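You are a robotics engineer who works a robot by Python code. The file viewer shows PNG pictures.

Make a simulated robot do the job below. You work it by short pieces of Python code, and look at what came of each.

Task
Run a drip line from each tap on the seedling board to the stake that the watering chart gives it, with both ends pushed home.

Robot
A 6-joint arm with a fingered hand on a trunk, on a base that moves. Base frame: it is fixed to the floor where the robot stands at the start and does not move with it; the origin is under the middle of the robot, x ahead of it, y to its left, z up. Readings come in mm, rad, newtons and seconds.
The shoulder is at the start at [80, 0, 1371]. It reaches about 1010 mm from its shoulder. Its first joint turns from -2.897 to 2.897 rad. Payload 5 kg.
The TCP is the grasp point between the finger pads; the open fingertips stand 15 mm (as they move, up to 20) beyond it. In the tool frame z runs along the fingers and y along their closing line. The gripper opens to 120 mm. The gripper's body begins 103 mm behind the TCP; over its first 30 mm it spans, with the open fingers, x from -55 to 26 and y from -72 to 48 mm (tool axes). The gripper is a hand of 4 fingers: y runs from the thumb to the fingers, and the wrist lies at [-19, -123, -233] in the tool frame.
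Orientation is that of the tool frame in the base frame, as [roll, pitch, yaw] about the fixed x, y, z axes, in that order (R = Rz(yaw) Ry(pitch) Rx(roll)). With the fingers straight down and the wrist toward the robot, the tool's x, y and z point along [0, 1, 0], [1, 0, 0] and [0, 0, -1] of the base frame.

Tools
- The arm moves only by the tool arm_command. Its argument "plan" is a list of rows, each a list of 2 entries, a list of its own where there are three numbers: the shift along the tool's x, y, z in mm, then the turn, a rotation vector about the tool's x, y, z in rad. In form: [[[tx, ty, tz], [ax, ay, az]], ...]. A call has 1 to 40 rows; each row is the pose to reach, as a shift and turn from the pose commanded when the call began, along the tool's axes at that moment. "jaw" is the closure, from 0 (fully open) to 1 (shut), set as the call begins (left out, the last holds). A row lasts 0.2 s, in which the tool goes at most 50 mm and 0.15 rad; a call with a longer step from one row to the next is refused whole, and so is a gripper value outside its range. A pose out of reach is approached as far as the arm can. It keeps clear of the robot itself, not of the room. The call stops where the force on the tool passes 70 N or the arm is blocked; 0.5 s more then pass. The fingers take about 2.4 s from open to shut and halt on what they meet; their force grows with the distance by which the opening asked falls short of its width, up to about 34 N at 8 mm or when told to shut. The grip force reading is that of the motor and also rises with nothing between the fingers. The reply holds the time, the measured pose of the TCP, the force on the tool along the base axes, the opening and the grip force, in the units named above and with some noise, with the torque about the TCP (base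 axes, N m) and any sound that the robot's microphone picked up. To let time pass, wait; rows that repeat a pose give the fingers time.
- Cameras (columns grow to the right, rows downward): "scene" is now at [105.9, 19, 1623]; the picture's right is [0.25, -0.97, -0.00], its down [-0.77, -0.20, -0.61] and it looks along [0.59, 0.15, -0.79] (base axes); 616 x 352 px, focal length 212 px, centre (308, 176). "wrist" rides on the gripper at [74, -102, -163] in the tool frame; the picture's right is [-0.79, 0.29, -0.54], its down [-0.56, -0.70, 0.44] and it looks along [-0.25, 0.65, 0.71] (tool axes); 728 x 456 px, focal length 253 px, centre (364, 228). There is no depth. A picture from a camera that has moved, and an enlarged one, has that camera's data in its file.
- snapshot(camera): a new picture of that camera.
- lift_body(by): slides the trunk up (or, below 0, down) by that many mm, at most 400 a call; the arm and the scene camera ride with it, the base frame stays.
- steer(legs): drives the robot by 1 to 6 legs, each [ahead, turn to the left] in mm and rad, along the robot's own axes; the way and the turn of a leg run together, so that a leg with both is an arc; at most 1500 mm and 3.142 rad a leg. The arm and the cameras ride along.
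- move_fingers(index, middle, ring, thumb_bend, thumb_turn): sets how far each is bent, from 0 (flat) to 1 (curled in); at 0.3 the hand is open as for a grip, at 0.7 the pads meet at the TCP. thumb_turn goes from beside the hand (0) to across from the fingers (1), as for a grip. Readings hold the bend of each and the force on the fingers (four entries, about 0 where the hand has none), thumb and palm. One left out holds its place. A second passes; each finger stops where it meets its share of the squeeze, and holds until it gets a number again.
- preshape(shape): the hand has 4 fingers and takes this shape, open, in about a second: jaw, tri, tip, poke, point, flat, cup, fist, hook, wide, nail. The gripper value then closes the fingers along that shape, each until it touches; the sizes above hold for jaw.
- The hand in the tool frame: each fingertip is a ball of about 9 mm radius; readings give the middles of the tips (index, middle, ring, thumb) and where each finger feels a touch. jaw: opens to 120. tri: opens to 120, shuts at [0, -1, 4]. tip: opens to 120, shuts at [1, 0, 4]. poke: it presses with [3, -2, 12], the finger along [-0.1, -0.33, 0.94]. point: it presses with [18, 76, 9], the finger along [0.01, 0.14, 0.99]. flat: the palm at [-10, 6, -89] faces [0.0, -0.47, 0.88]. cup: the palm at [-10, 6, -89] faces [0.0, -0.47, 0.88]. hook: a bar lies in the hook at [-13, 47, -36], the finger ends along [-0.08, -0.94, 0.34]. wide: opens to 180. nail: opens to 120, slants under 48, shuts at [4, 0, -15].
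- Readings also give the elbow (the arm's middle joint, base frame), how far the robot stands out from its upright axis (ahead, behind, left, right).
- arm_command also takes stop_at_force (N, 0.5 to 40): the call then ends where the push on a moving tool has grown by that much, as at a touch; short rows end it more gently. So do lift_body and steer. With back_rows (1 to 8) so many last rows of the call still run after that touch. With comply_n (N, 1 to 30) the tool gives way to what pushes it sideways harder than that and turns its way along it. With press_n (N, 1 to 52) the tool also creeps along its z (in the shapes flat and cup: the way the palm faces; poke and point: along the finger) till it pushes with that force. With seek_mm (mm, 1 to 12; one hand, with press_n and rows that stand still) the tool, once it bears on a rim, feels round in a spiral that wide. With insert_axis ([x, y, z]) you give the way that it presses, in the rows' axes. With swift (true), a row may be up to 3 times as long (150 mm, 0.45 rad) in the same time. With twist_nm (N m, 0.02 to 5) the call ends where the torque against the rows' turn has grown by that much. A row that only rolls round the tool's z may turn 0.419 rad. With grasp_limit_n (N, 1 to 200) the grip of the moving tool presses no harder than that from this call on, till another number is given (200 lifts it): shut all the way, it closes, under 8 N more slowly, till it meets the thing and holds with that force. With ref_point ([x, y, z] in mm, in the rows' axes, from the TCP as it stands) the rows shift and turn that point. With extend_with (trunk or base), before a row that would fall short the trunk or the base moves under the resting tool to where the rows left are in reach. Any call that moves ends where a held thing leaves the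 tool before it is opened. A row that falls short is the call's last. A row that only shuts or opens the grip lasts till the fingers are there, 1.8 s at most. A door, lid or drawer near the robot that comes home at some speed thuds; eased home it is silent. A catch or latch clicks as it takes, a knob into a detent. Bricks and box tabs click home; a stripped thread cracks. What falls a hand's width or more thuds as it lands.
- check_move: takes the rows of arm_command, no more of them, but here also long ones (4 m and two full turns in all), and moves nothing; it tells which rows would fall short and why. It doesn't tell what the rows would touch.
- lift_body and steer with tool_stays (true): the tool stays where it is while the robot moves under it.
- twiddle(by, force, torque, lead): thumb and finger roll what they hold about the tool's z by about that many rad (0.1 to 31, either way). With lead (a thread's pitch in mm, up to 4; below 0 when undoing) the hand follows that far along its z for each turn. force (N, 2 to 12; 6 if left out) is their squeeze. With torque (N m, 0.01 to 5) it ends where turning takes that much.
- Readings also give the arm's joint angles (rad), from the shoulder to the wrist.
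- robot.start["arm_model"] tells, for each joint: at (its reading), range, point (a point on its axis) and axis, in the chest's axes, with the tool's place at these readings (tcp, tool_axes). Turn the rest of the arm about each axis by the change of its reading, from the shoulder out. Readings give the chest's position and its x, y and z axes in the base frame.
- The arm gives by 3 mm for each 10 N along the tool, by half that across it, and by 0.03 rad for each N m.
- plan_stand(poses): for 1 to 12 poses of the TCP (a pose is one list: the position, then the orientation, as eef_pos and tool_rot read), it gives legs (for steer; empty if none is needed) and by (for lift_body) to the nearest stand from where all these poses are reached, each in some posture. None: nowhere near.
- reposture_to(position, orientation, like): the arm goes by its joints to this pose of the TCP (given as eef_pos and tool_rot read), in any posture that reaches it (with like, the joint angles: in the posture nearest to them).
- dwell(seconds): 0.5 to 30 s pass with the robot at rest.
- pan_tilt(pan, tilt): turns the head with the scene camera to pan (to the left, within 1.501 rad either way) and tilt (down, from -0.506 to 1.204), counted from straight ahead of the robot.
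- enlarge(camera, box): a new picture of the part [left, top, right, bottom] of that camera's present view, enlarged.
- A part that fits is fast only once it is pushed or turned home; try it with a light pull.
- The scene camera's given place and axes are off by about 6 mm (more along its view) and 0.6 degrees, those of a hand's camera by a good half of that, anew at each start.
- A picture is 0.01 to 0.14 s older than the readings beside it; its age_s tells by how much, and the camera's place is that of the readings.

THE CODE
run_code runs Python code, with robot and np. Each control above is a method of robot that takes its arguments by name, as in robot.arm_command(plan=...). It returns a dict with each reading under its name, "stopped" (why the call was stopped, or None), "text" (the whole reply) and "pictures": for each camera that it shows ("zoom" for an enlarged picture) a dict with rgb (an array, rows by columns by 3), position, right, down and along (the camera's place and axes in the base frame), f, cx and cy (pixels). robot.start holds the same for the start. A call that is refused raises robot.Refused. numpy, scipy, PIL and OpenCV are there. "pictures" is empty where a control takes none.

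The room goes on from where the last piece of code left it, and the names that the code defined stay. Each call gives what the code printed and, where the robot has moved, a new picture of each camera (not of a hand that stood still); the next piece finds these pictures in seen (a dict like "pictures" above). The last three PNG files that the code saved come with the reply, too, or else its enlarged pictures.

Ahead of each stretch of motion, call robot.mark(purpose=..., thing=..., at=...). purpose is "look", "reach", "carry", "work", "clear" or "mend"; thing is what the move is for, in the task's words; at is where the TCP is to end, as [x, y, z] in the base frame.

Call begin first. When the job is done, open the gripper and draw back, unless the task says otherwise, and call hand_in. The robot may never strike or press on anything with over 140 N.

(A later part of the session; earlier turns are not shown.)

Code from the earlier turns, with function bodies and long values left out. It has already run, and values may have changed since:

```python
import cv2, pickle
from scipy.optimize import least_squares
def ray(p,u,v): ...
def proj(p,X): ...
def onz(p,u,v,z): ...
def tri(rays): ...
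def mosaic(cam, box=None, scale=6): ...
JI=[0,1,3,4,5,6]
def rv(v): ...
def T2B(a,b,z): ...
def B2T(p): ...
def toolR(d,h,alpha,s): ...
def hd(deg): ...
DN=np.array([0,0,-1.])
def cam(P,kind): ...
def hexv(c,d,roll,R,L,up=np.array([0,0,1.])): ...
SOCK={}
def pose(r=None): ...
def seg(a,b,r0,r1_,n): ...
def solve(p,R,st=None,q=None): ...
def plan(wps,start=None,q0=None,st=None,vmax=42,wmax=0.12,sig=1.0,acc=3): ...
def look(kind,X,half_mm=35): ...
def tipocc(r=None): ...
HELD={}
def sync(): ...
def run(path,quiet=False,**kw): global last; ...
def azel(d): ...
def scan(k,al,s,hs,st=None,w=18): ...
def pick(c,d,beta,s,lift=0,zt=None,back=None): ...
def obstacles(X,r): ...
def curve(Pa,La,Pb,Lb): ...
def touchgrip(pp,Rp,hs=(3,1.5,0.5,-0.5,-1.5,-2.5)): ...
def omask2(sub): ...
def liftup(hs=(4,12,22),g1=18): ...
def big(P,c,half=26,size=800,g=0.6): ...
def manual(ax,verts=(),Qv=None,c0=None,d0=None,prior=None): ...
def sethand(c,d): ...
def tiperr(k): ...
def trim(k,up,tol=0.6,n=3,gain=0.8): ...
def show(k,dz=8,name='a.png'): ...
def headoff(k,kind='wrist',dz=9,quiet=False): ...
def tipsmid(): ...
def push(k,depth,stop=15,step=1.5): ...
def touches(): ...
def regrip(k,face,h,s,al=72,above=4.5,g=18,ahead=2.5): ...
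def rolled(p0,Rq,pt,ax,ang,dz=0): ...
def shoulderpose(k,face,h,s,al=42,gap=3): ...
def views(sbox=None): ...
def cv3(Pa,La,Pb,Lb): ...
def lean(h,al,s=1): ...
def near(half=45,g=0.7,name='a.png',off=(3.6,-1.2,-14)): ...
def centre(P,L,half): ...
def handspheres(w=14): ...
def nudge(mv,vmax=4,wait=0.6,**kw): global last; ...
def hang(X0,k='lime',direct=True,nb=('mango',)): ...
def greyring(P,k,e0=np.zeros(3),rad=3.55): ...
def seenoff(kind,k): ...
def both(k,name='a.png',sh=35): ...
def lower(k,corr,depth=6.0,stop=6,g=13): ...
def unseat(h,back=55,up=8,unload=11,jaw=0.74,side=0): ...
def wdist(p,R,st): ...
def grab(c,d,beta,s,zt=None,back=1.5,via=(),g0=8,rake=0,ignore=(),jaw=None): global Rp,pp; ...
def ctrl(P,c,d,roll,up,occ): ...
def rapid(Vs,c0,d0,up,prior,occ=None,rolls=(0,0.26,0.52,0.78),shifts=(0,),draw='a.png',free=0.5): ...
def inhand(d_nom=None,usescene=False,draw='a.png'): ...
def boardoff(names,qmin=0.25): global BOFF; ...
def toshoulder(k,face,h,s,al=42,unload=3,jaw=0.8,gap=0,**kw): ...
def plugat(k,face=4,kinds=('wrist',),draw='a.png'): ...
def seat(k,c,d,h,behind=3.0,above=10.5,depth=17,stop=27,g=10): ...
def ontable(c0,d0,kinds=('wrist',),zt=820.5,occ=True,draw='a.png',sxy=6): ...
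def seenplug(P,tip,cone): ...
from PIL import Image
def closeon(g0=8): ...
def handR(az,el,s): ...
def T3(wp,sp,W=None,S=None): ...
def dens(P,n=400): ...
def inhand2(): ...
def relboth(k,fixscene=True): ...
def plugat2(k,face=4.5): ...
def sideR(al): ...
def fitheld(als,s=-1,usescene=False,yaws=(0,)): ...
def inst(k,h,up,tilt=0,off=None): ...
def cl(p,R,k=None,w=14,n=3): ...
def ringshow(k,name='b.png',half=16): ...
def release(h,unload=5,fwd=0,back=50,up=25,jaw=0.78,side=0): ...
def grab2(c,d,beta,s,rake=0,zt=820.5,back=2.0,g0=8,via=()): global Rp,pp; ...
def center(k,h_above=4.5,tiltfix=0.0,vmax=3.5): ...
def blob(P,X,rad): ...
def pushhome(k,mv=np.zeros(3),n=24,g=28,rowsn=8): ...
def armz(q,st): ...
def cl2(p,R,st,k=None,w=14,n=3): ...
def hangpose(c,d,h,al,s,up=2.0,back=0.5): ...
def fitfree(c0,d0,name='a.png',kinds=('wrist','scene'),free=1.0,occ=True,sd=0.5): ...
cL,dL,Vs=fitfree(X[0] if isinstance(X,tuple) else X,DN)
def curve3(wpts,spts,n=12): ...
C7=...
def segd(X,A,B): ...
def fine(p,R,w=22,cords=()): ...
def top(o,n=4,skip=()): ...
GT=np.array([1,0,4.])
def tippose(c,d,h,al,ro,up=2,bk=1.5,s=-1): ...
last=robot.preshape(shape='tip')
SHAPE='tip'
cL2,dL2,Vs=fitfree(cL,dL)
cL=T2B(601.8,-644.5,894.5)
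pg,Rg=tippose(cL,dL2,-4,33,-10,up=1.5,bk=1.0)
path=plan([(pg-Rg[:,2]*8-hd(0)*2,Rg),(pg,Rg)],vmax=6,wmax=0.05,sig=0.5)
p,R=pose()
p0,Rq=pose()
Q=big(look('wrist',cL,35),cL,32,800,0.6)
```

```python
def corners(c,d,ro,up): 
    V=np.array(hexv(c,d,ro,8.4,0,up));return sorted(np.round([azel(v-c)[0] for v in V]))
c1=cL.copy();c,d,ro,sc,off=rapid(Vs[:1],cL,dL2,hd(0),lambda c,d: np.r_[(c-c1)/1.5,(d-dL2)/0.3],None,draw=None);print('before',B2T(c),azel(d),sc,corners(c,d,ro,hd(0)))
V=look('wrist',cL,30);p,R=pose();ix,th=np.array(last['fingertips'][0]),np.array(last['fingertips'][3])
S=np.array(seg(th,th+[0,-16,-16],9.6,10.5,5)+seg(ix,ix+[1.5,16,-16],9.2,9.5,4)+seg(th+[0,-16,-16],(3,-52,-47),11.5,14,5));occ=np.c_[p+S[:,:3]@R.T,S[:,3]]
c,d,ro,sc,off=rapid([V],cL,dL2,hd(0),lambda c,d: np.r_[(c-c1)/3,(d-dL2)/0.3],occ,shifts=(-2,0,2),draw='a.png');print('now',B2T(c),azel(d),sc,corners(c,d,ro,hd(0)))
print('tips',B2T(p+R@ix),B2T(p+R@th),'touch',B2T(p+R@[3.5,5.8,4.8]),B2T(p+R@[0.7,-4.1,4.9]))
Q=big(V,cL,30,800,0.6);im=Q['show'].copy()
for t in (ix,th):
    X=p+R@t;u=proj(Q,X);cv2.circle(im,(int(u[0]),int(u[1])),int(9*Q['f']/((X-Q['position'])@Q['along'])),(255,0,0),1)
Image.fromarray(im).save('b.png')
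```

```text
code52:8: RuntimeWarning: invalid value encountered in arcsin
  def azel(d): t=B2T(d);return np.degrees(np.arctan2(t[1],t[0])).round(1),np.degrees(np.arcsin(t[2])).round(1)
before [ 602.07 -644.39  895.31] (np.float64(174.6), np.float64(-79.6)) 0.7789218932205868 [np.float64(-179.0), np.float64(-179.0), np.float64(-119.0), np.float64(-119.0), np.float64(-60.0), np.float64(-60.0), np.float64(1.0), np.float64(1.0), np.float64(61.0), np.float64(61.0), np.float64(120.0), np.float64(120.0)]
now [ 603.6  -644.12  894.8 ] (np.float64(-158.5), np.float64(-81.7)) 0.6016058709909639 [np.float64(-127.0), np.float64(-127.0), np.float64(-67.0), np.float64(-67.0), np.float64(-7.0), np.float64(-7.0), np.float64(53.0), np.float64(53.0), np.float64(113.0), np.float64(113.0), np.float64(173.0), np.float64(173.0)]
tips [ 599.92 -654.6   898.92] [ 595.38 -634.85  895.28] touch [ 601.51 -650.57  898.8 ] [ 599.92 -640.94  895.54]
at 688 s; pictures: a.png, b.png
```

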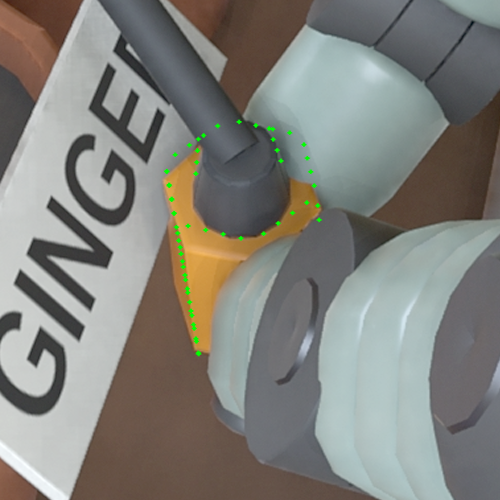

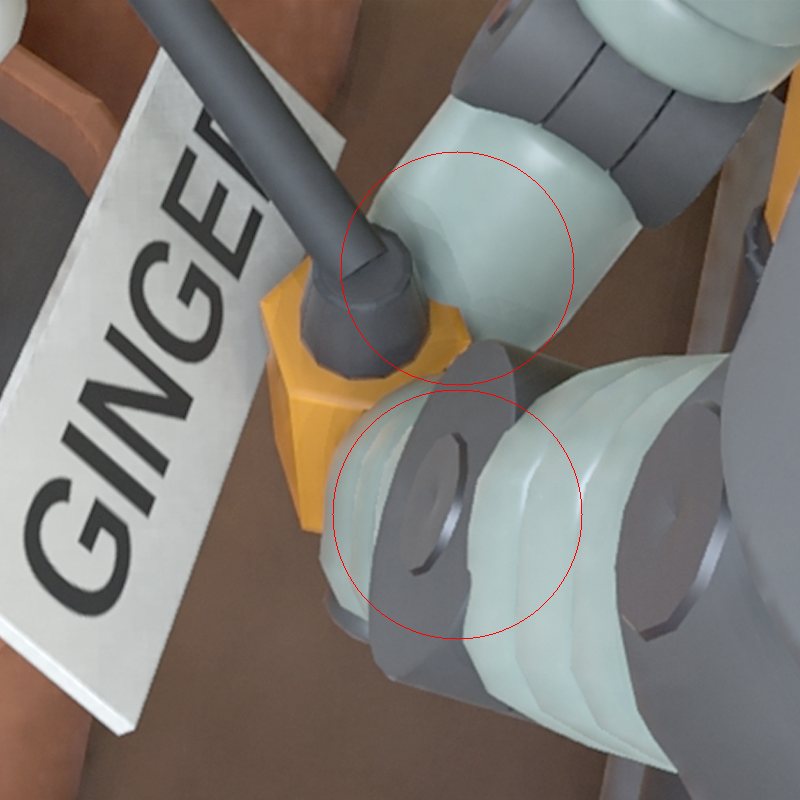

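```python
R2=rv(hd(-6)*np.radians(-8))@toolR(DN,hd(-6),np.radians(33),-1)
tm=np.array([0.9,-0.5,3.2]);p2=T2B(604.6,-644.3,900.6)-R2@tm
print(top(fine(p2,R2,21,[('c7',C7)]),5))
pn,Rn=pose()
path=[(pn,Rn)]*2+plan([(pn+[0,0,2.0]+(p2-pn)*0.3,R2),(p2,R2)],vmax=3,wmax=0.03,sig=0.3)+[(p2,R2)]*2
run(path,jaw=0.83);print(B2T(tipsmid()))
V=look('wrist',cL,30);Q=big(V,cL,30,800,0.6);Image.fromarray(Q['show']).save('a.png')
```

```text
[('c7', -3.8, 4), ('label ginger', -3.1, 10), ('pot ginger', 2.4, 10), ('t7', 3.9, 20), ('ginger', 19.2, 10)]
t 692.0 T [ 602.04 -642.85  902.28] F [-4.8, -0.2, -2.8] Tq [-0.04, -0.03, 0.0] w 20.1 gf 0.1 ff [0.1, 0.0, 0.0, 0.0, 4.4, 0.0] tips [1.1, 18.7, 5.4] [-1.8, -19.8, 2.6] q [0.119, -0.07, 0.0, 2.236, -0.747, -1.522, 1.489] stop: None
   > mean force: [-5.18, -1.16, -1.65]
   > touch: [-, -, -, [6.3, -21.1, 5.6]]
   > joints allow a turn about the tool's z of: [0.698, -3.142]
   miss [-0.06  1.38 -0.57] [-0.02 -0.2   0.09]
[ 603.93 -643.    898.69]
at 692 s; pictures: scene, wrist, a.png
```

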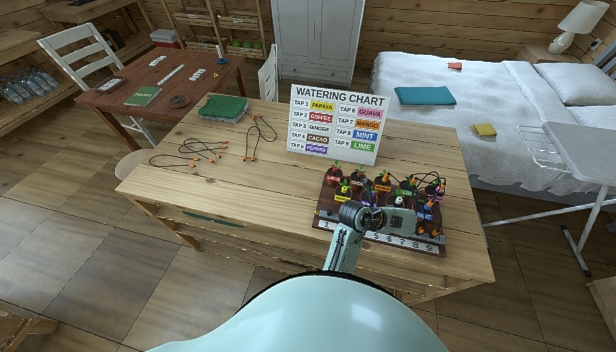

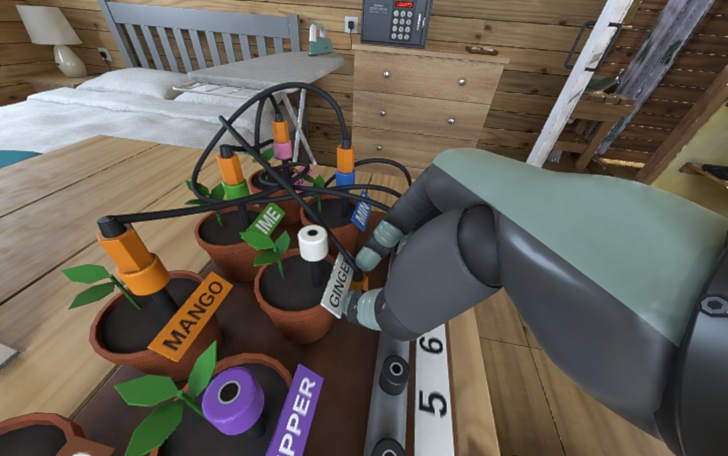

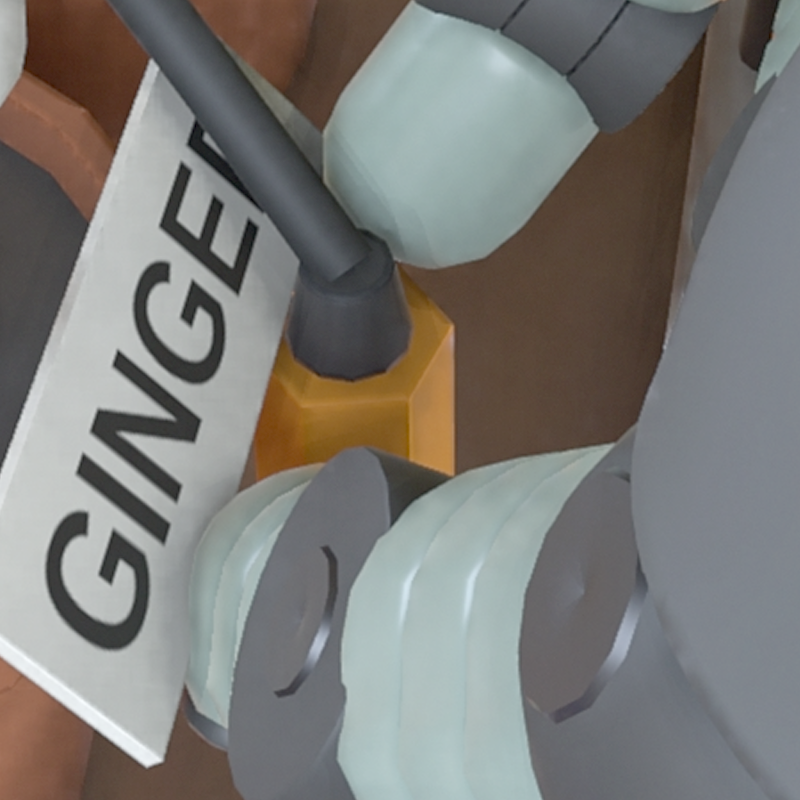

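```python
nudge(-hd(0)*3.5,vmax=3)
def tipocc2():
    p,R=pose();ix,th=np.array(last['fingertips'][0]),np.array(last['fingertips'][3])
    S=np.array(seg(th,th+[0,-16,-16],10,11,5)+seg(ix,ix+[1.5,16,-16],9.2,9.5,4)+seg(th+[0,-16,-16],(3,-52,-47),12,14,5));return np.c_[p+S[:,:3]@R.T,S[:,3]]
V=look('wrist',cL,30);res=[]
for dz in (0,-4,-8,-12):
    c1=cL+[0,0,dz]
    c,d,ro,sc,off=rapid([V],c1,DN,hd(0),lambda c,d: np.r_[(c-c1)/3,(d-DN)/0.3],tipocc2(),draw=None);res.append((sc,c,d,ro));print(dz,B2T(c),azel(d),round(sc,2))
sc,c,d,ro=max(res,key=lambda t:t[0]);c1=c.copy()
c,d,ro,sc,off=rapid([V],c1,d,hd(0),lambda c,d: np.r_[(c-c1)/3,(d-DN)/0.3],tipocc2(),rolls=(ro,),draw='a.png');print(B2T(c),azel(d),corners(c,d,ro,hd(0))[::2],B2T(tipsmid()))
Q=big(V,cL,30,800,0.6);Image.fromarray(Q['show']).save('b.png')
```

```text
moved [-3.22 -0.52 -0.42] F [-3.8, -1.9, -0.6] None
0 [ 604.98 -644.22  892.37] (np.float64(26.2), np.float64(-79.9)) 0.41
-4 [ 602.97 -644.28  891.11] (np.float64(112.5), np.float64(-85.8)) 0.25
-8 [ 602.23 -645.54  884.3 ] (np.float64(145.5), np.float64(-74.9)) 0.3
-12 [ 601.22 -643.9   882.23] (np.float64(103.0), np.float64(-83.3)) 0.22
[ 605.16 -646.31  891.4 ] (np.float64(-44.6), np.float64(-77.2)) [np.float64(-149.0), np.float64(-90.0), np.float64(-29.0), np.float64(31.0), np.float64(90.0), np.float64(151.0)] [ 602.45 -643.47  898.42]
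at 693 s; pictures: scene, wrist, a.png, b.png
```

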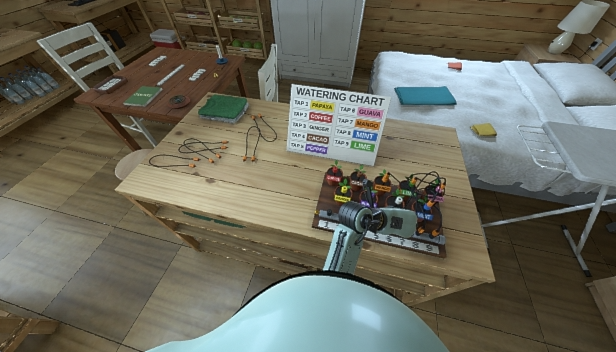

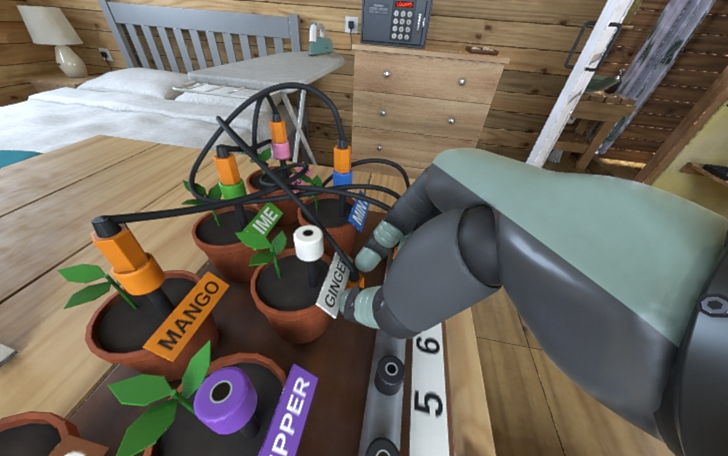

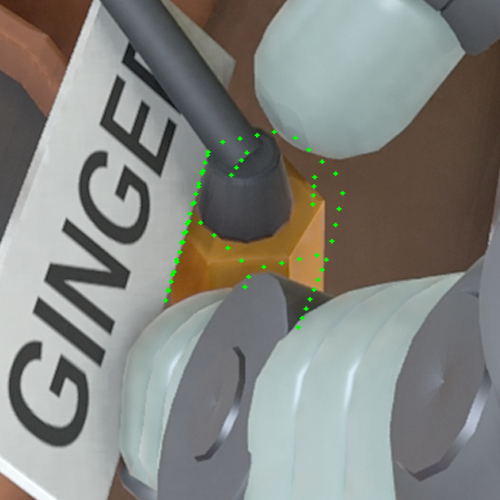

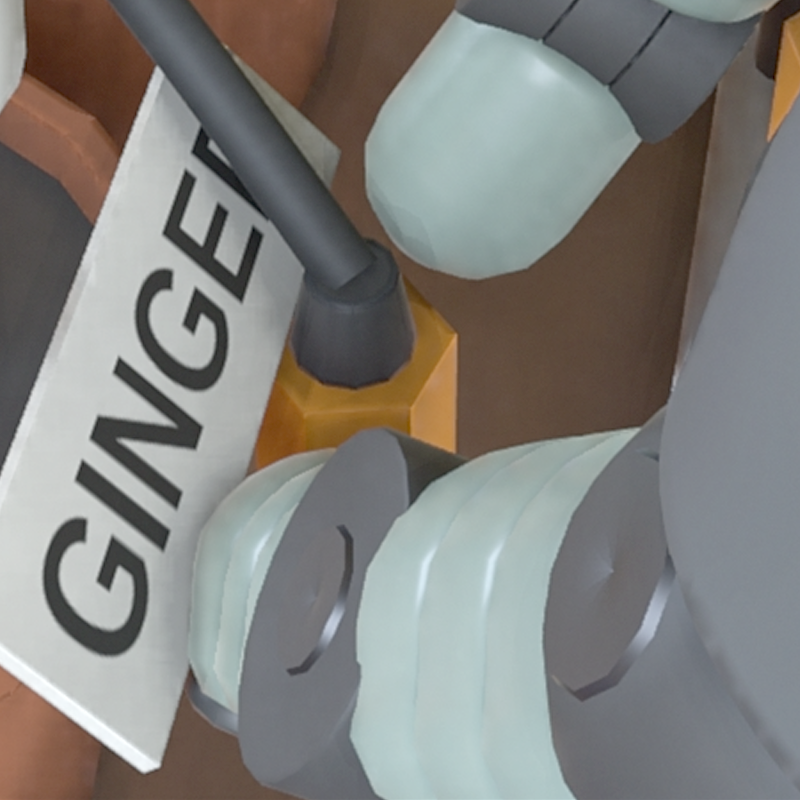

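```python
print(last['text'].split('\n')[3:13])
print('cam',B2T(Q['position']))
for z_ in (907,903,899,895,891,887):
    print(z_,'centre',B2T(onz(Q,352,345,z_)).round(1),'corners',[B2T(onz(Q,*u,z_)).round(1)[:2] for u in [(456,337),(412,408),(303,415)]])
for z_ in (898,895,892): print('label edge',z_,[B2T(onz(Q,*u,z_)).round(1)[:2] for u in [(338,153),(160,768)]])
print('label rear',[B2T(onz(Q,*u,904)).round(1)[:2] for u in [(158,70)]])
S2=cam(mosaic('scene',[370,175,430,225],6),'scene');Image.fromarray(S2['rgb']).resize((1080,900),Image.LANCZOS).save('s.png')
```

```text
['ft_force: [-3.8, -1.9, -0.6]', 'mean force: [-3.35, -0.94, -0.68]', 'torque: [0.01, -0.01, 0.06]', 'grip_width: 19.1', 'gripper_force: 0.1', 'shape: tip', 'bend: [0.63, 0.93, 0.95, 0.64, 1.0]', 'finger forces: [0.1, 0.1, 0.0, 0.0, 3.6, 0.0]', 'fingertips: [[1.1, 18.7, 5.4], [-11.5, -3.8, -55.6], [-33.9, -7.9, -65.8], [1.3, -20.2, 4.2]]', 'touch: [-, -, -, [8.3, -20.7, 8.2]]']
cam [ 584.99 -517.9  1057.7 ]
907 centre [ 604.8 -638.8  907. ] corners [array([ 597.8, -641.2]), array([ 599.6, -634.4]), array([ 606.8, -632.1])]
903 centre [ 605.3 -642.   903. ] corners [array([ 598.1, -644.5]), array([ 600. , -637.5]), array([ 607.4, -635.1])]
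899 centre [ 605.9 -645.2  899. ] corners [array([ 598.5, -647.8]), array([ 600.4, -640.6]), array([ 608. , -638.1])]
895 centre [ 606.4 -648.4  895. ] corners [array([ 598.8, -651. ]), array([ 600.8, -643.7]), array([ 608.6, -641.2])]
891 centre [ 606.9 -651.6  891. ] corners [array([ 599.1, -654.3]), array([ 601.2, -646.7]), array([ 609.1, -644.2])]
887 centre [ 607.4 -654.8  887. ] corners [array([ 599.5, -657.6]), array([ 601.6, -649.8]), array([ 609.7, -647.2])]
label edge 898 [array([ 611.2, -664.8]), array([ 610.8, -609.4])]
label edge 895 [array([ 611.7, -667.5]), array([ 611.3, -611.1])]
label edge 892 [array([ 612.2, -670.3]), array([ 611.8, -612.8])]
label rear [array([ 626. , -664.6])]
at 693 s; pictures: s.png
```

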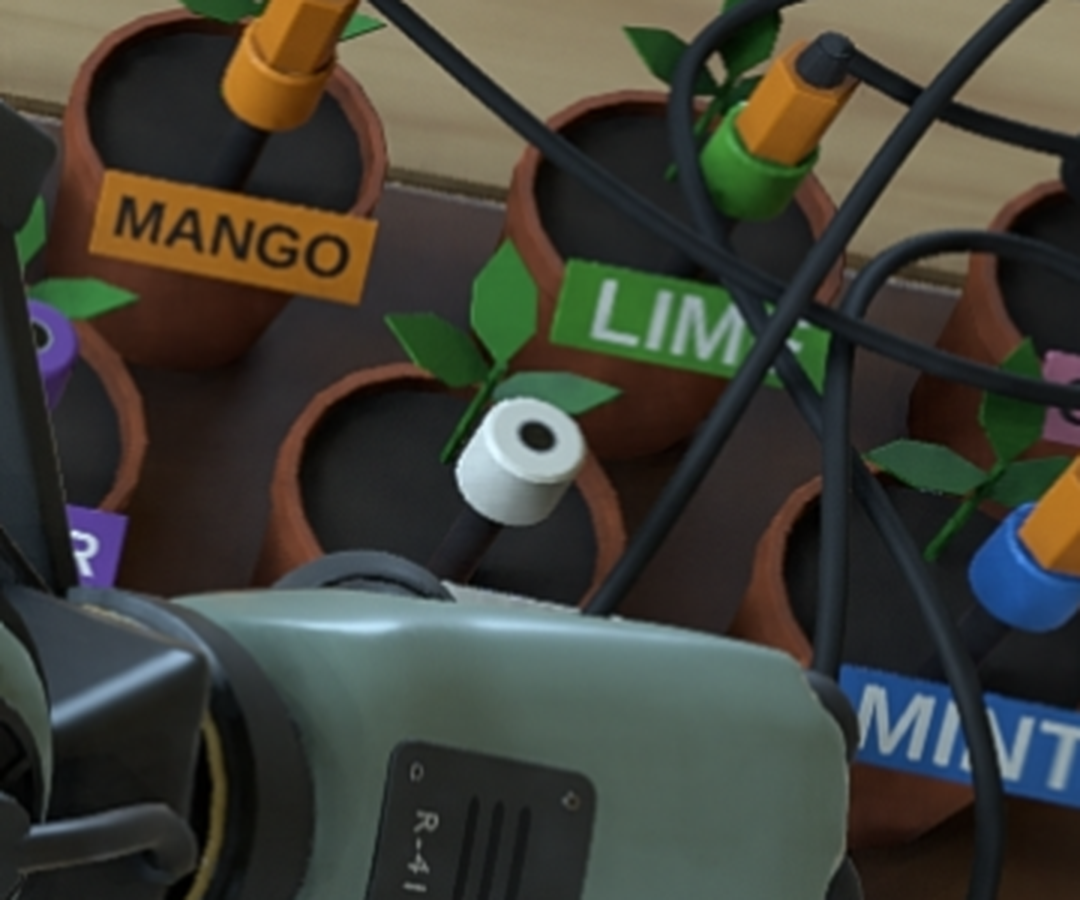

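```python
cL=T2B(606.5,-649,882)
def fine2(p,R,w,cords):
    return fine(p+T2B(0.5,0,-1.5)-T2B(0,0,0),R,w,cords)
for db in (0,12,24):
  res=[]
  for al in (12,18,24,30,36):
   for h in (8,4,0,-4,-8,-12,-16,-22):
    for ro in (-25,-20,-15,-10,-5,0):
     for up in (0,3):
        R=rv(hd(h)*np.radians(ro))@toolR(DN,hd(h),np.radians(al),-1);p=cL+hd(90)*db+[0,0,up]-R@GT
        o=fine2(p,R,22,[('c7',C7)]);res.append((min(v[0]+(4 if k=='c7' else 0) for k,v in o.items()),al,h,ro,up,top(o)))
  print('db',db)
  for ro in (-25,-15,-5):
    for r in sorted([r for r in res if r[3]==ro],key=lambda t:-t[0])[:2]: print('  ',round(r[0],1),r[1:])
```

```text
db 0
   -1.1 (30, -4, -25, 0, [('label ginger', -1.1, 0), ('pot ginger', -0.9, 10), ('c7', 3.3, 5), ('t7', 3.9, 20)])
   -1.1 (36, -4, -25, 0, [('label ginger', -1.1, 0), ('pot ginger', -1.0, 10), ('t7', 0.6, 20), ('t5', 1.9, 15)])
   -0.6 (12, 0, -15, 0, [('c7', -1.1, 5), ('label ginger', -0.6, 1), ('t7', 0.2, 28), ('pot ginger', 0.7, 10)])
   -0.7 (18, -4, -15, 0, [('c7', -2.5, 5), ('pot ginger', -0.7, 10), ('label ginger', -0.5, 12), ('t7', 1.8, 28)])
   -4.1 (24, -8, -5, 3, [('c7', -6.6, 7), ('label ginger', -4.1, 12), ('t7', -2.8, 20), ('pot ginger', -2.0, 10)])
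   -4.1 (24, -4, -5, 3, [('c7', -8.1, 7), ('t7', -2.7, 20), ('label ginger', -2.0, 11), ('pot ginger', -0.6, 10)])
db 12
   0.3 (30, -12, -25, 3, [('pot ginger', 0.3, 10), ('label ginger', 0.3, 0), ('label pepper', 1.2, 14), ('pot pepper', 9.9, 15)])
   0.2 (36, -12, -25, 0, [('pot ginger', 0.2, 10), ('label ginger', 1.1, 0), ('label pepper', 4.0, 15), ('t6', 9.8, 33)])
   1.8 (30, -8, -15, 0, [('pot ginger', 1.8, 10), ('label ginger', 2.0, 0), ('label pepper', 6.4, 14), ('c7', 6.9, 5)])
   1.8 (36, -8, -15, 0, [('pot ginger', 1.8, 10), ('label ginger', 2.0, 0), ('c7', 6.3, 5), ('t7', 6.7, 20)])
   0.8 (30, -4, -5, 0, [('c7', -0.8, 7), ('label ginger', 0.8, 1), ('t7', 1.2, 20), ('pot ginger', 3.3, 10)])
   0.6 (36, -8, -5, 0, [('c7', -1.0, 5), ('label ginger', 0.6, 11), ('t7', 1.9, 20), ('pot ginger', 2.0, 10)])
db 24
   0.9 (36, -12, -25, 0, [('label pepper', 0.9, 14), ('label ginger', 1.1, 0), ('pot ginger', 4.1, 0), ('t5', 6.2, 34)])
   0.0 (30, -8, -25, 0, [('label ginger', 0.0, 0), ('label pepper', 1.0, 14), ('pot ginger', 2.9, 0), ('t4', 9.3, 15)])
   2.0 (36, -8, -15, 0, [('label ginger', 2.0, 0), ('pot ginger', 3.1, 0), ('label pepper', 3.8, 14), ('t6', 10.1, 33)])
   1.3 (30, -8, -15, 0, [('label pepper', 1.3, 14), ('label ginger', 2.0, 0), ('pot ginger', 3.2, 0), ('pot pepper', 12.5, 14)])
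   4.6 (36, -12, -5, 0, [('pot ginger', 4.6, 0), ('label pepper', 4.8, 14), ('label ginger', 5.2, 1), ('t6', 7.2, 28)])
   4.0 (30, -12, -5, 0, [('label pepper', 4.0, 14), ('label ginger', 4.4, 1), ('pot ginger', 4.6, 0), ('t6', 11.1, 28)])
at 693 s; pictures: none, as the robot has not moved
```

```python
for s_ in (1,-1):
  res=[]
  for al in (24,30,36,42,48,54):
   for h in (12,8,4,0,-4,-8,-12):
    for ro in (-25,-20,-15,-10,-5,0,5,10):
     for up in (-1,1):
        R=rv(hd(h)*np.radians(ro))@toolR(DN,hd(h),np.radians(al),s_);p=cL+hd(0)*1.0+[0,0,up]-R@GT
        o=fine2(p,R,21,[('c7',C7)]);o['pot ginger']=(o['pot ginger'][0]+2,o['pot ginger'][1]);res.append((min(v[0]+(4 if k=='c7' else 0) for k,v in o.items()),al,h,ro,up,top(o),solve(p,R)[JI]))
  print('s',s_)
  for ro in ((-10,-5,0,5) if s_>0 else (-25,-20,-15)):
    for r in sorted([r for r in res if r[3]==ro],key=lambda t:-t[0])[:3]: print('  ',round(r[0],1),r[1:])
```

```text
s 1
   -0.7 (42, 8, -10, -1, [('c7', -4.4, 17), ('label ginger', -0.7, 10), ('pot ginger', 3.1, 0), ('t7', 3.6, 15)], array([ 0.77,  0.26,  1.9 ,  0.93, -2.02, -2.31]))
   -0.8 (48, 8, -10, -1, [('c7', -1.3, 17), ('label ginger', -0.8, 10), ('t7', 1.3, 15), ('pot ginger', 3.2, 0)], array([ 0.81,  0.22,  1.9 ,  1.  , -1.97, -2.4 ]))
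   -0.9 (54, 8, -10, -1, [('label ginger', -0.9, 10), ('t7', -0.2, 14), ('c7', 0.9, 15), ('t5', 1.7, 5)], array([ 0.85,  0.19,  1.89,  1.06, -1.92, -2.5 ]))
   1.2 (42, 4, -5, -1, [('c7', -2.2, 17), ('label ginger', 1.2, 10), ('t7', 1.5, 14), ('pot ginger', 1.9, 0)], array([ 0.8 ,  0.25,  1.88,  0.99, -1.99, -2.23]))
   0.9 (48, 8, -5, -1, [('label ginger', 0.9, 10), ('c7', 0.9, 17), ('t7', 2.6, 14), ('pot ginger', 3.3, 0)], array([ 0.83,  0.24,  1.84,  1.06, -1.98, -2.37]))
   0.8 (54, 8, -5, -1, [('label ginger', 0.8, 10), ('t7', 1.1, 14), ('t8', 1.8, 15), ('pot ginger', 3.4, 0)], array([ 0.87,  0.21,  1.83,  1.13, -1.93, -2.46]))
   2.2 (42, 8, 0, -1, [('c7', 1.2, 17), ('label ginger', 2.2, 11), ('pot ginger', 3.2, 0), ('t8', 4.6, 15)], array([ 0.82,  0.3 ,  1.77,  1.07, -2.04, -2.25]))
   1.9 (42, 4, 0, -1, [('c7', 0.4, 17), ('pot ginger', 1.9, 0), ('t7', 2.4, 14), ('label ginger', 2.8, 10)], array([ 0.82,  0.27,  1.82,  1.06, -2.  , -2.2 ]))
   1.8 (36, 4, 0, -1, [('c7', -2.2, 17), ('pot ginger', 1.8, 0), ('label ginger', 2.4, 11), ('t7', 4.7, 14)], array([ 0.79,  0.32,  1.8 ,  1.01, -2.05, -2.12]))
   3.0 (36, 8, 5, -1, [('label ginger', 3.0, 0), ('pot ginger', 3.1, 0), ('c7', 3.3, 17), ('t8', 3.9, 17)], array([ 0.8 ,  0.36,  1.69,  1.08, -2.1 , -2.15]))
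   2.9 (36, 12, 5, -1, [('label ginger', 2.9, 11), ('t8', 3.6, 17), ('pot ginger', 4.4, 0), ('c7', 5.1, 17)], array([ 0.8 ,  0.39,  1.64,  1.09, -2.14, -2.19]))
   2.4 (30, 12, 5, -1, [('label ginger', 2.4, 11), ('ginger', 2.9, 33), ('c7', 3.2, 17), ('pot ginger', 4.3, 0)], array([ 0.76,  0.43,  1.61,  1.03, -2.19, -2.13]))
s -1
   -1.1 (24, -8, -25, -1, [('pot ginger', -1.1, 10), ('label ginger', -0.3, 0), ('label pepper', 1.7, 15), ('c7', 5.2, 5)], array([-0.03, -0.01,  2.01, -1.11, -1.57,  1.51]))
   -1.1 (30, -8, -25, -1, [('pot ginger', -1.1, 10), ('label ginger', -0.2, 0), ('c7', 4.5, 5), ('t7', 4.8, 20)], array([-0.02, -0.07,  2.04, -1.1 , -1.47,  1.6 ]))
   -1.2 (36, -4, -25, -1, [('label ginger', -1.2, 0), ('pot ginger', 0.0, 10), ('t7', 0.3, 20), ('t5', 1.5, 15)], array([ 0.02, -0.16,  2.09, -1.07, -1.27,  1.65]))
   -0.0 (30, -4, -20, -1, [('c7', -0.9, 5), ('label ginger', -0.0, 0), ('pot ginger', 0.1, 10), ('t7', 0.7, 20)], array([ 0.04, -0.09,  2.12, -0.96, -1.42,  1.52]))
   -0.1 (24, -4, -20, -1, [('label ginger', -0.1, 0), ('c7', 0.2, 5), ('pot ginger', 0.2, 10), ('t7', 3.0, 28)], array([ 0.03, -0.03,  2.09, -0.97, -1.53,  1.43]))
   -1.1 (24, -8, -20, -1, [('pot ginger', -1.1, 10), ('c7', 0.6, 5), ('label ginger', 0.8, 0), ('t7', 4.8, 20)], array([ 0.01,  0.  ,  2.05, -1.01, -1.6 ,  1.48]))
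   0.2 (24, -4, -15, -1, [('c7', -2.9, 5), ('t7', 0.2, 28), ('pot ginger', 0.3, 10), ('label ginger', 0.5, 1)], array([ 0.07, -0.01,  2.12, -0.88, -1.57,  1.4 ]))
   -0.4 (24, -4, -15, 1, [('c7', -3.9, 5), ('label ginger', -0.4, 12), ('pot ginger', 0.3, 10), ('t7', 1.5, 28)], array([ 0.07, -0.01,  2.13, -0.88, -1.57,  1.39]))
   -1.0 (30, -4, -15, 1, [('c7', -5.0, 5), ('t7', -0.8, 20), ('label ginger', -0.2, 0), ('pot ginger', 0.2, 10)], array([ 0.08, -0.08,  2.15, -0.86, -1.46,  1.48]))
at 693 s; pictures: none, as the robot has not moved
```

```python
tm=np.array([1.0,-0.6,3.9])
def tp(a,b,z,h,al,ro):
    R=rv(hd(h)*np.radians(ro))@toolR(DN,hd(h),np.radians(al),-1);return T2B(a,b,z)-R@tm,R
for h,al,ro in [(3,24,-20),(3,20,-20),(0,24,-20),(6,22,-22),(3,24,-24),(6,18,-20),(8,22,-25)]:
    p,R=tp(606.3,-648.8,881.5,h,al,ro);print(h,al,ro,top(fine2(p,R,22,[('c7',C7)]),5))
u0=proj(Q,T2B(598.8,-651,895));u1=proj(Q,T2B(598.8,-651,880));print(u0,u1)
```

```text
3 24 -20 [('t7', -1.8, 28), ('label ginger', -1.3, 0), ('c7', -1.0, 5), ('pot ginger', 1.5, 10), ('t5', 5.7, 14)]
3 20 -20 [('t7', -1.7, 28), ('label ginger', -1.3, 0), ('c7', 0.1, 5), ('pot ginger', 1.5, 10), ('t5', 7.8, 14)]
0 24 -20 [('c7', -1.0, 5), ('label ginger', -0.6, 0), ('pot ginger', 0.6, 10), ('t7', 0.8, 28), ('t5', 7.7, 14)]
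6 22 -22 [('t7', -3.4, 28), ('label ginger', -2.5, 0), ('c7', -1.0, 28), ('pot ginger', 2.4, 10), ('t5', 3.7, 14)]
3 24 -24 [('label ginger', -2.3, 0), ('t7', 0.0, 28), ('pot ginger', 1.4, 10), ('c7', 2.1, 5), ('t5', 3.5, 14)]
6 18 -20 [('t7', -3.5, 28), ('label ginger', -1.9, 0), ('c7', -1.2, 28), ('pot ginger', 2.5, 10), ('t5', 6.9, 14)]
8 22 -25 [('label ginger', -3.7, 0), ('t7', -3.3, 28), ('c7', -0.9, 28), ('t5', 0.7, 14), ('pot ginger', 2.8, 10)]
[455.95 337.3 ] [443.89 457.8 ]
at 693 s; pictures: none, as the robot has not moved
```

```python
wps=[tp(598.5,-647.5,896,-3,29,-13),tp(599.5,-648.8,885,1,24,-20),tp(605.8,-648.8,880.8,1,24,-20)]
path=plan(wps,vmax=3.5,wmax=0.04,sig=0.5)
for p,R in path: print(B2T(p+R@tm).round(1),top(fine2(p,R,22,[('c7',C7)]),3))
run(path+[path[-1]],jaw=0.815,stop_at_force=6);print(B2T(tipsmid()))
V=look('wrist',cL,30);Q=big(V,cL+[0,0,5],30,800,0.6);Image.fromarray(Q['show']).save('b.png')
```

```text
[ 601.4 -643.9  898.7] [('c7', -3.5, 4), ('label ginger', -0.9, 10), ('t7', 2.0, 20)]
[ 600.7 -644.8  898.1] [('c7', -3.9, 4), ('label ginger', -0.0, 10), ('t7', 1.8, 20)]
[ 599.6 -646.1  897. ] [('c7', -4.4, 4), ('t7', 1.5, 20), ('label ginger', 1.5, 10)]
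[ 598.8 -647.3  895.7] [('c7', -4.4, 4), ('t7', 1.1, 20), ('label ginger', 3.1, 10)]
[ 598.8 -647.8  893.3] [('c7', -3.0, 4), ('t7', 0.4, 20), ('label ginger', 4.5, 10)]
[ 599.  -648.1  890.5] [('c7', -3.4, 5), ('t7', -0.3, 20), ('label ginger', 4.4, 0)]
[ 599.3 -648.5  887.8] [('c7', -3.3, 5), ('t7', -0.7, 20), ('label ginger', 3.7, 0)]
[ 600.3 -648.8  884.8] [('c7', -2.8, 5), ('t7', -0.6, 20), ('label ginger', 2.8, 0)]
[ 603.  -648.8  882.7] [('c7', -2.1, 5), ('t7', 0.4, 20), ('label ginger', 1.1, 0)]
[ 604.9 -648.8  881.4] [('c7', -1.4, 5), ('label ginger', 0.3, 0), ('t7', 0.9, 28)]
[ 605.8 -648.8  880.8] [('c7', -0.9, 5), ('label ginger', 0.0, 0), ('t7', 0.3, 28)]
t 696.5 T [ 603.26 -649.39  888.59] F [-1.3, -1.4, 4.0] Tq [-0.08, 0.04, -0.04] w 22.8 gf 0.1 ff [0.4, 0.0, 0.0, 0.0, 0.0, 0.1] tips [1.4, 19.1, 4.6] [0.7, -20.9, 3.0] q [0.052, -0.073, 0.0, 2.14, -0.93, -1.461, 1.367] stop: stopped in row 12: the force on the tool changed by as much as was asked; the commanded pose now lies on the row's line, as far along as the tool got
   > touch: [[8.4, 19.2, 2.6], -, -, -]
   > joints allow a turn about the tool's z of: [0.698, -2.793]
   > stopped in row 12: the force on the tool changed by as much as was asked; the commanded pose now lies on the row's line, as far along as the tool got
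   miss [-0.03 -1.07  4.61] [-0.76 -0.15 -0.43]
[ 605.76 -649.61  885.41]
at 697 s; pictures: scene, wrist, b.png
```

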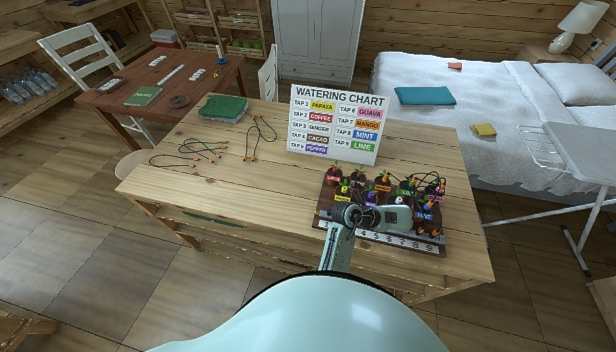

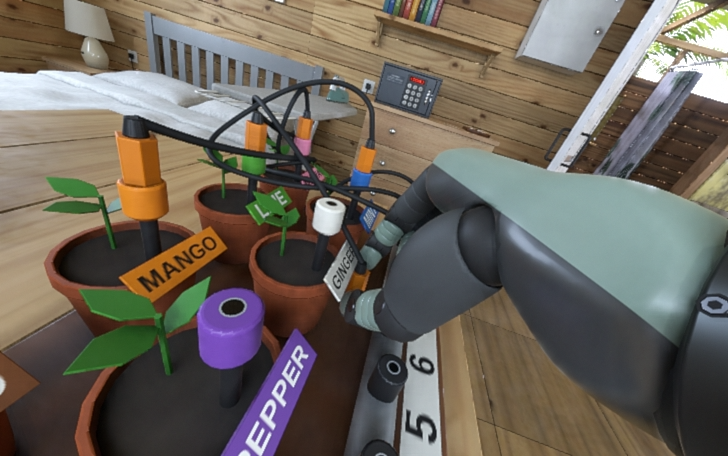

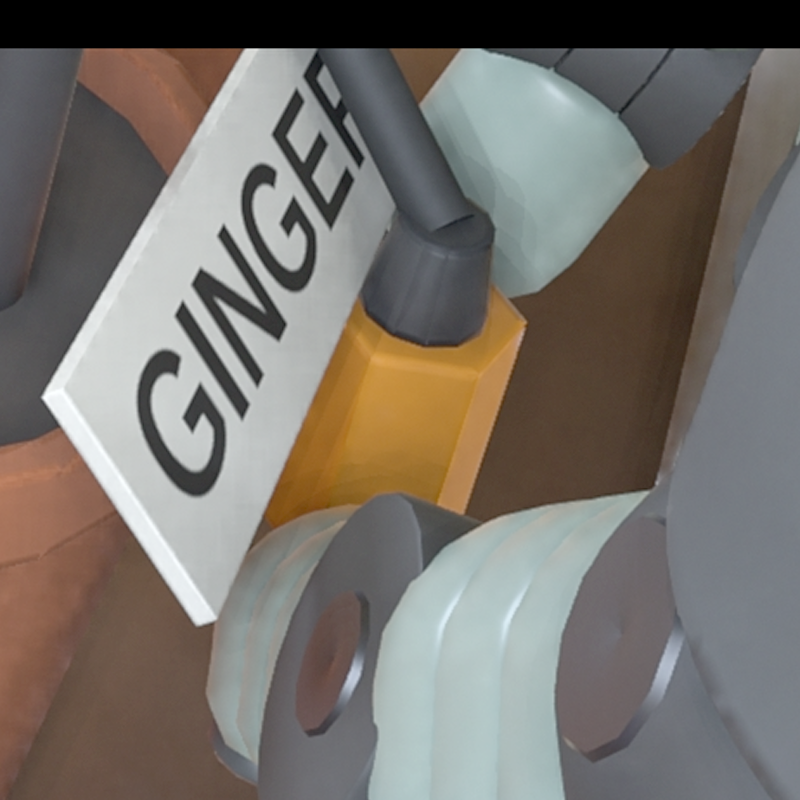

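```python
o1=T2B(584.99,-517.9,1057.7);d1=T2B(606.4,-648.4,895)-o1;d1/=np.linalg.norm(d1)
X,r=tri([(o1,d1),ray(Q,425,312)]);print('top centre',B2T(X),r)
d2=T2B(598.8,-651,895)-o1;d2/=np.linalg.norm(d2);X2,r=tri([(o1,d2),ray(Q,526,322)]);print('corner',B2T(X2),r)
d3=T2B(600.8,-643.7,895)-o1;d3/=np.linalg.norm(d3);X3,r=tri([(o1,d3),ray(Q,478,372)]);print('corner',B2T(X3),r)
p,R=pose();print('tips',[B2T(p+R@np.array(last['fingertips'][i])).round(1) for i in range(4)])
print(top(fine2(p,R,22,[('c7',C7)]),5));print(last['text'].split('\n')[3:6])
u0=proj(Q,X3);u1=proj(Q,X3-[0,0,12]);print(u0,u1)
```

```text
top centre [ 606.57 -647.41  896.42] [0.3598813747366897, 0.35988137473654186]
corner [ 599.19 -649.65  896.95] [0.5747556549324936, 0.574755654932796]
corner [ 601.25 -642.74  896.57] [0.6231854405824733, 0.6231854405823596]
tips [array([ 606.6, -668.5,  892. ]), array([ 569.7, -629.5,  930.4]), array([ 545.4, -626.2,  929.2]), array([ 604.9, -630.7,  878.9])]
[('label ginger', -2.2, 0), ('c7', -2.2, 5), ('t7', 0.7, 28), ('pot ginger', 1.1, 10), ('t5', 9.1, 14)]
['ft_force: [-1.3, -1.4, 4.0]', 'torque: [-0.08, 0.04, -0.04]', 'grip_width: 22.8']
[484.79 377.66] [440.13 499.96]
at 697 s; pictures: none, as the robot has not moved
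```

```python
p0,Rq=pose();mv=T2B(0.8,1.8,0)-T2B(0,0,0)
run([(p0+mv*0.6,Rq)]+[(p0+mv,Rq)]*4,jaw=1.0,grasp_limit_n=8);touches();print(B2T(tipsmid()))
V=look('wrist',cL,30);Q=big(V,cL+[0,0,3],28,800,0.6);Image.fromarray(Q['show']).save('b.png')
```

```text
t 698.1 T [ 602.8  -648.07  889.15] F [-3.7, -4.0, 2.8] Tq [-0.02, 0.02, -0.08] w 8.6 gf 7.8 ff [11.4, 0.1, 0.1, 0.0, 7.8, 0.1] tips [1.5, 12.1, 4.7] [-1.3, -14.3, 2.9] q [0.049, -0.072, 0.0, 2.138, -0.932, -1.464, 1.368] stop: None
   > mean force: [-3.05, -2.84, 3.21]
   > touch: [[3.4, 9.5, 3.9], -, -, [-0.6, -7.9, 3.6]]
   > joints allow a turn about the tool's z of: [0.698, -2.793]
   miss [-1.26 -0.48  0.57] [-0.07  0.01 -0.07]
   touch offsets [ 1.9 -2.6 -0.8] [0.7 6.4 0.7]
[ 604.43 -648.25  885.55]
at 698 s; pictures: scene, wrist, b.png
```

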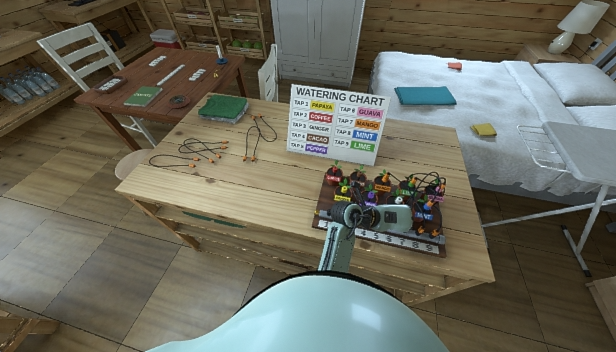

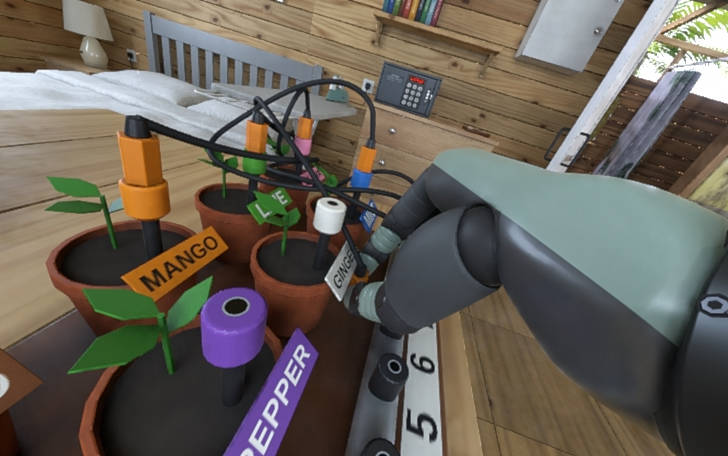

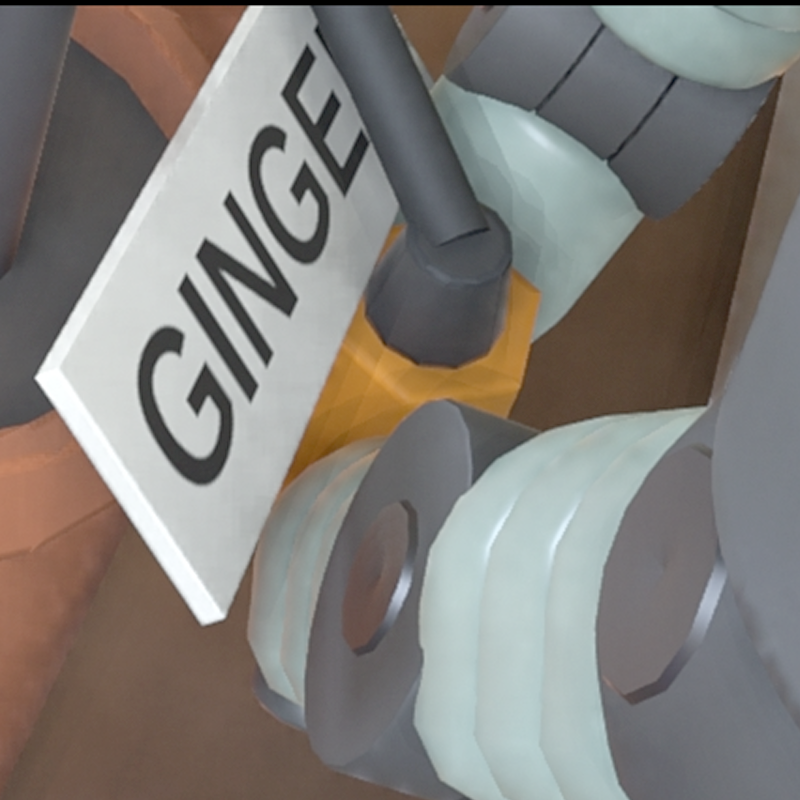

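```python
robot.mark(purpose='carry',thing='drip line end to tap 6',at=(SOCK['t6']+[0,0,25]).round().tolist())
p0,Rq=pose()
run([(p0+T2B(a_,b_,z_)-T2B(0,0,0),Rq) for a_,b_,z_ in [(-2,0.5,0),(-5,1.5,0.5),(-8,3,2),(-11,4,6),(-12,4.5,11),(-12.5,5,15),(-12.5,5,16),(-12.5,5,16)]],grasp_limit_n=9);touches();print(B2T(tipsmid()))
V=look('wrist',tipsmid(),30);Q=big(V,tipsmid(),28,800,0.6);Image.fromarray(Q['show']).save('b.png')
```

```text
t 699.9 T [ 592.41 -642.85  902.87] F [-0.3, 0.3, 0.5] Tq [-0.03, -0.02, -0.02] w 8.5 gf 3.5 ff [5.0, 0.1, 0.1, 0.0, 5.0, 0.0] tips [1.5, 12.1, 4.7] [-0.7, -15.6, 3.3] q [0.038, -0.086, 0.0, 2.203, -0.929, -1.501, 1.335] stop: None
   > touch: [[1.8, 4.9, 3.6], -, -, [-0.7, -7.9, 3.2]]
   > joints allow a turn about the tool's z of: [0.698, -2.793]
   miss [ 2.1   0.22 -2.28] [ 0.36 -0.04  0.21]
   touch offsets [ 0.3 -7.2 -1.1] [ 0.   7.7 -0.1]
[ 594.39 -642.41  898.98]
at 700 s; pictures: scene, wrist, b.png
```

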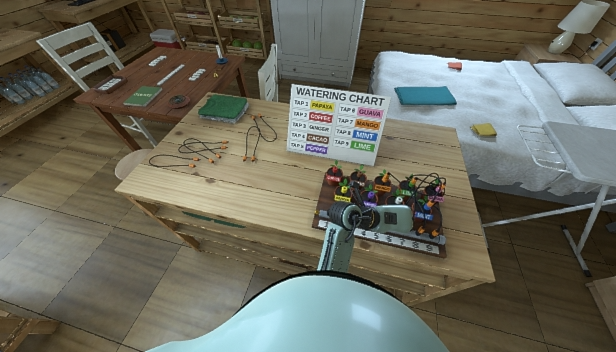

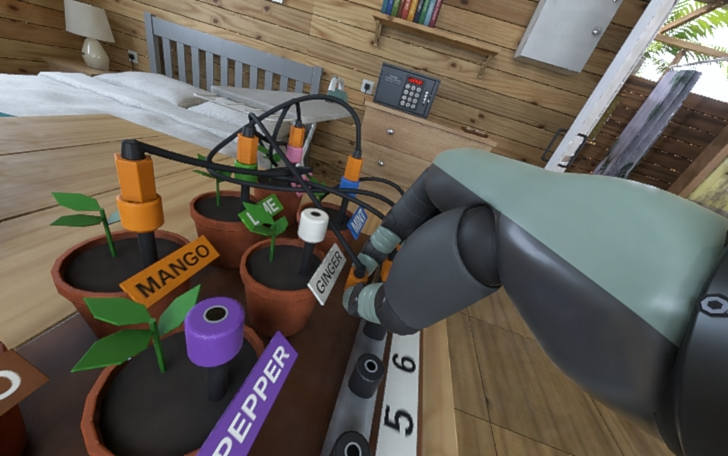

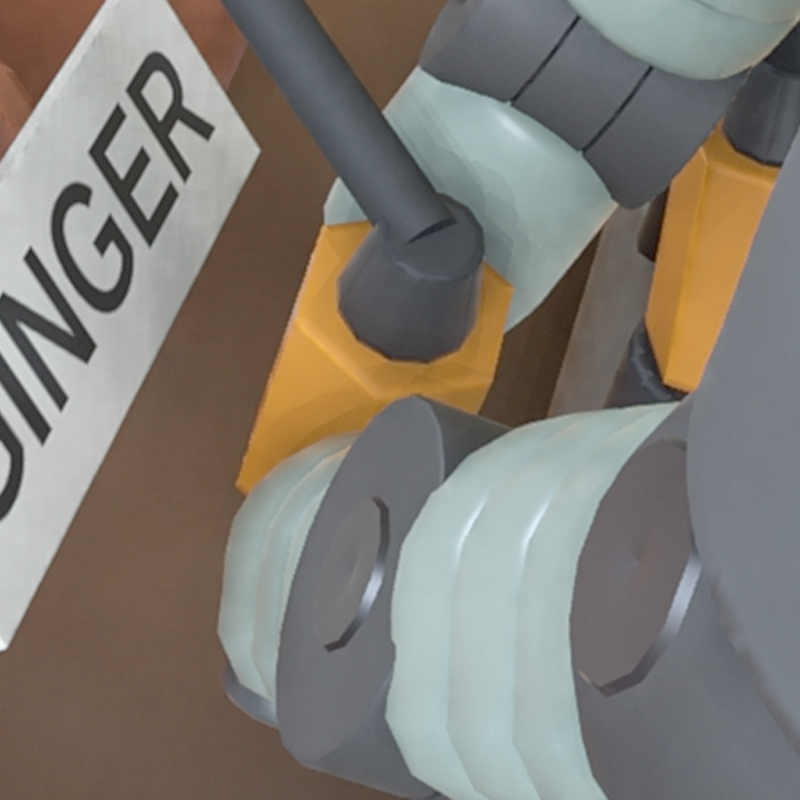

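```python
_tipocc_nail=tipocc
def tipocc(r=None): return _tipocc_nail(r) if SHAPE=='nail' else tipocc2()
fitheld([0,10,22],yaws=(0,12))
p,R=pose();print('dir',azel(R@HELD['d']),'tip',B2T(p+R@(HELD['c']+20*HELD['d'])))
```

```text
[np.float64(0.35), np.float64(0.24), np.float64(0.46), np.float64(0.45), np.float64(0.47), np.float64(0.46)] held c [ 1.78 -0.81  3.42] rel. tips [ 1.38  0.94 -0.58] alpha -16.1 yaw -0.1 roll 41 score 0.47 off [0. 0.] tip [-3.78 -0.86 22.64]
dir (np.float64(-67.7), np.float64(-68.2)) tip [ 598.24 -649.76  881.76]
at 700 s; pictures: a.png
```

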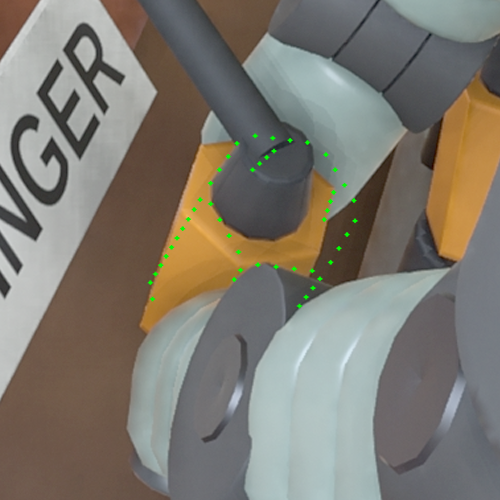

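```python
def pnp(Q,top_px,bot,cone_top=None,c0=None,d0=None,sy=0.8):
    """top_px: list of (k,pixel) top corners, numbered anticlockwise in the picture; bot: the same for bottom corners"""
    p,R=pose();m=(np.array(last['fingertips'][0])+last['fingertips'][3])/2;best=None
    def model(x,sg):
        c=x[:3];M=rv(x[3:6]);d=M[:,2]
        V=lambda k,t: c+t*d+8.4*(np.cos(x[6]+sg*k*np.pi/3)*M[:,0]+np.sin(x[6]+sg*k*np.pi/3)*M[:,1])
        P=[V(k,-11) for k,_ in top_px]+[V(k,11) for k,_ in bot]+([c-19*d] if cone_top is not None else [])
        return np.array(P),c,d
    U=np.array([u for _,u in top_px]+[u for _,u in bot]+([cone_top] if cone_top is not None else []),float)
    for sg in (1,-1):
      for r0 in np.arange(0,6.28,0.8):
        def res(x):
            P,c,d=model(x,sg);return np.r_[((proj(Q,p+P@R.T)-U)/4).ravel(),(c[1]-m[1]-0.4)/sy,x[5]*10,d[1]/0.15]
        s=least_squares(res,np.r_[m,0,-0.3,0,r0])
        if best is None or s.cost<best[0]: best=(s.cost,s.x,sg)
    P,c,d=model(best[1],best[2]);print('cost %.1f'%best[0],'c',c,'rel',c-m,'alpha %.1f yaw %.1f'%(np.degrees(np.arctan2(d[0],d[2])),np.degrees(np.arcsin(d[1]))),'resid px',np.round(proj(Q,p+P@R.T)-U).tolist());return c,d
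c,d=pnp(Q,[(0,(325,226)),(1,(298,328)),(2,(380,395)),(3,(490,380)),(4,(512,288))],[(1,(237,486))],(433,235))
p,R=pose();cw,dw=p+R@c,R@d;c1=cw.copy();d1=dw.copy()
cw,dw,ro,sc,off=rapid([V],cw,dw,R[:,0],lambda c,d: np.r_[(c-c1)/1.0,(d-d1)/0.1],tipocc());print(R.T@(cw-p),R.T@dw,sc)
```

```text
cost 12.1 c [0.89 0.37 8.12] rel [0.49 2.12 4.12] alpha -22.6 yaw -5.7 resid px [[-5.0, -2.0], [-7.0, -8.0], [0.0, 7.0], [6.0, 3.0], [7.0, -2.0], [-2.0, 3.0], [-1.0, -0.0]]
[1.62 0.28 7.54] [-0.38 -0.04  0.93] 0.6340002131704738
at 700 s; pictures: a.png
```

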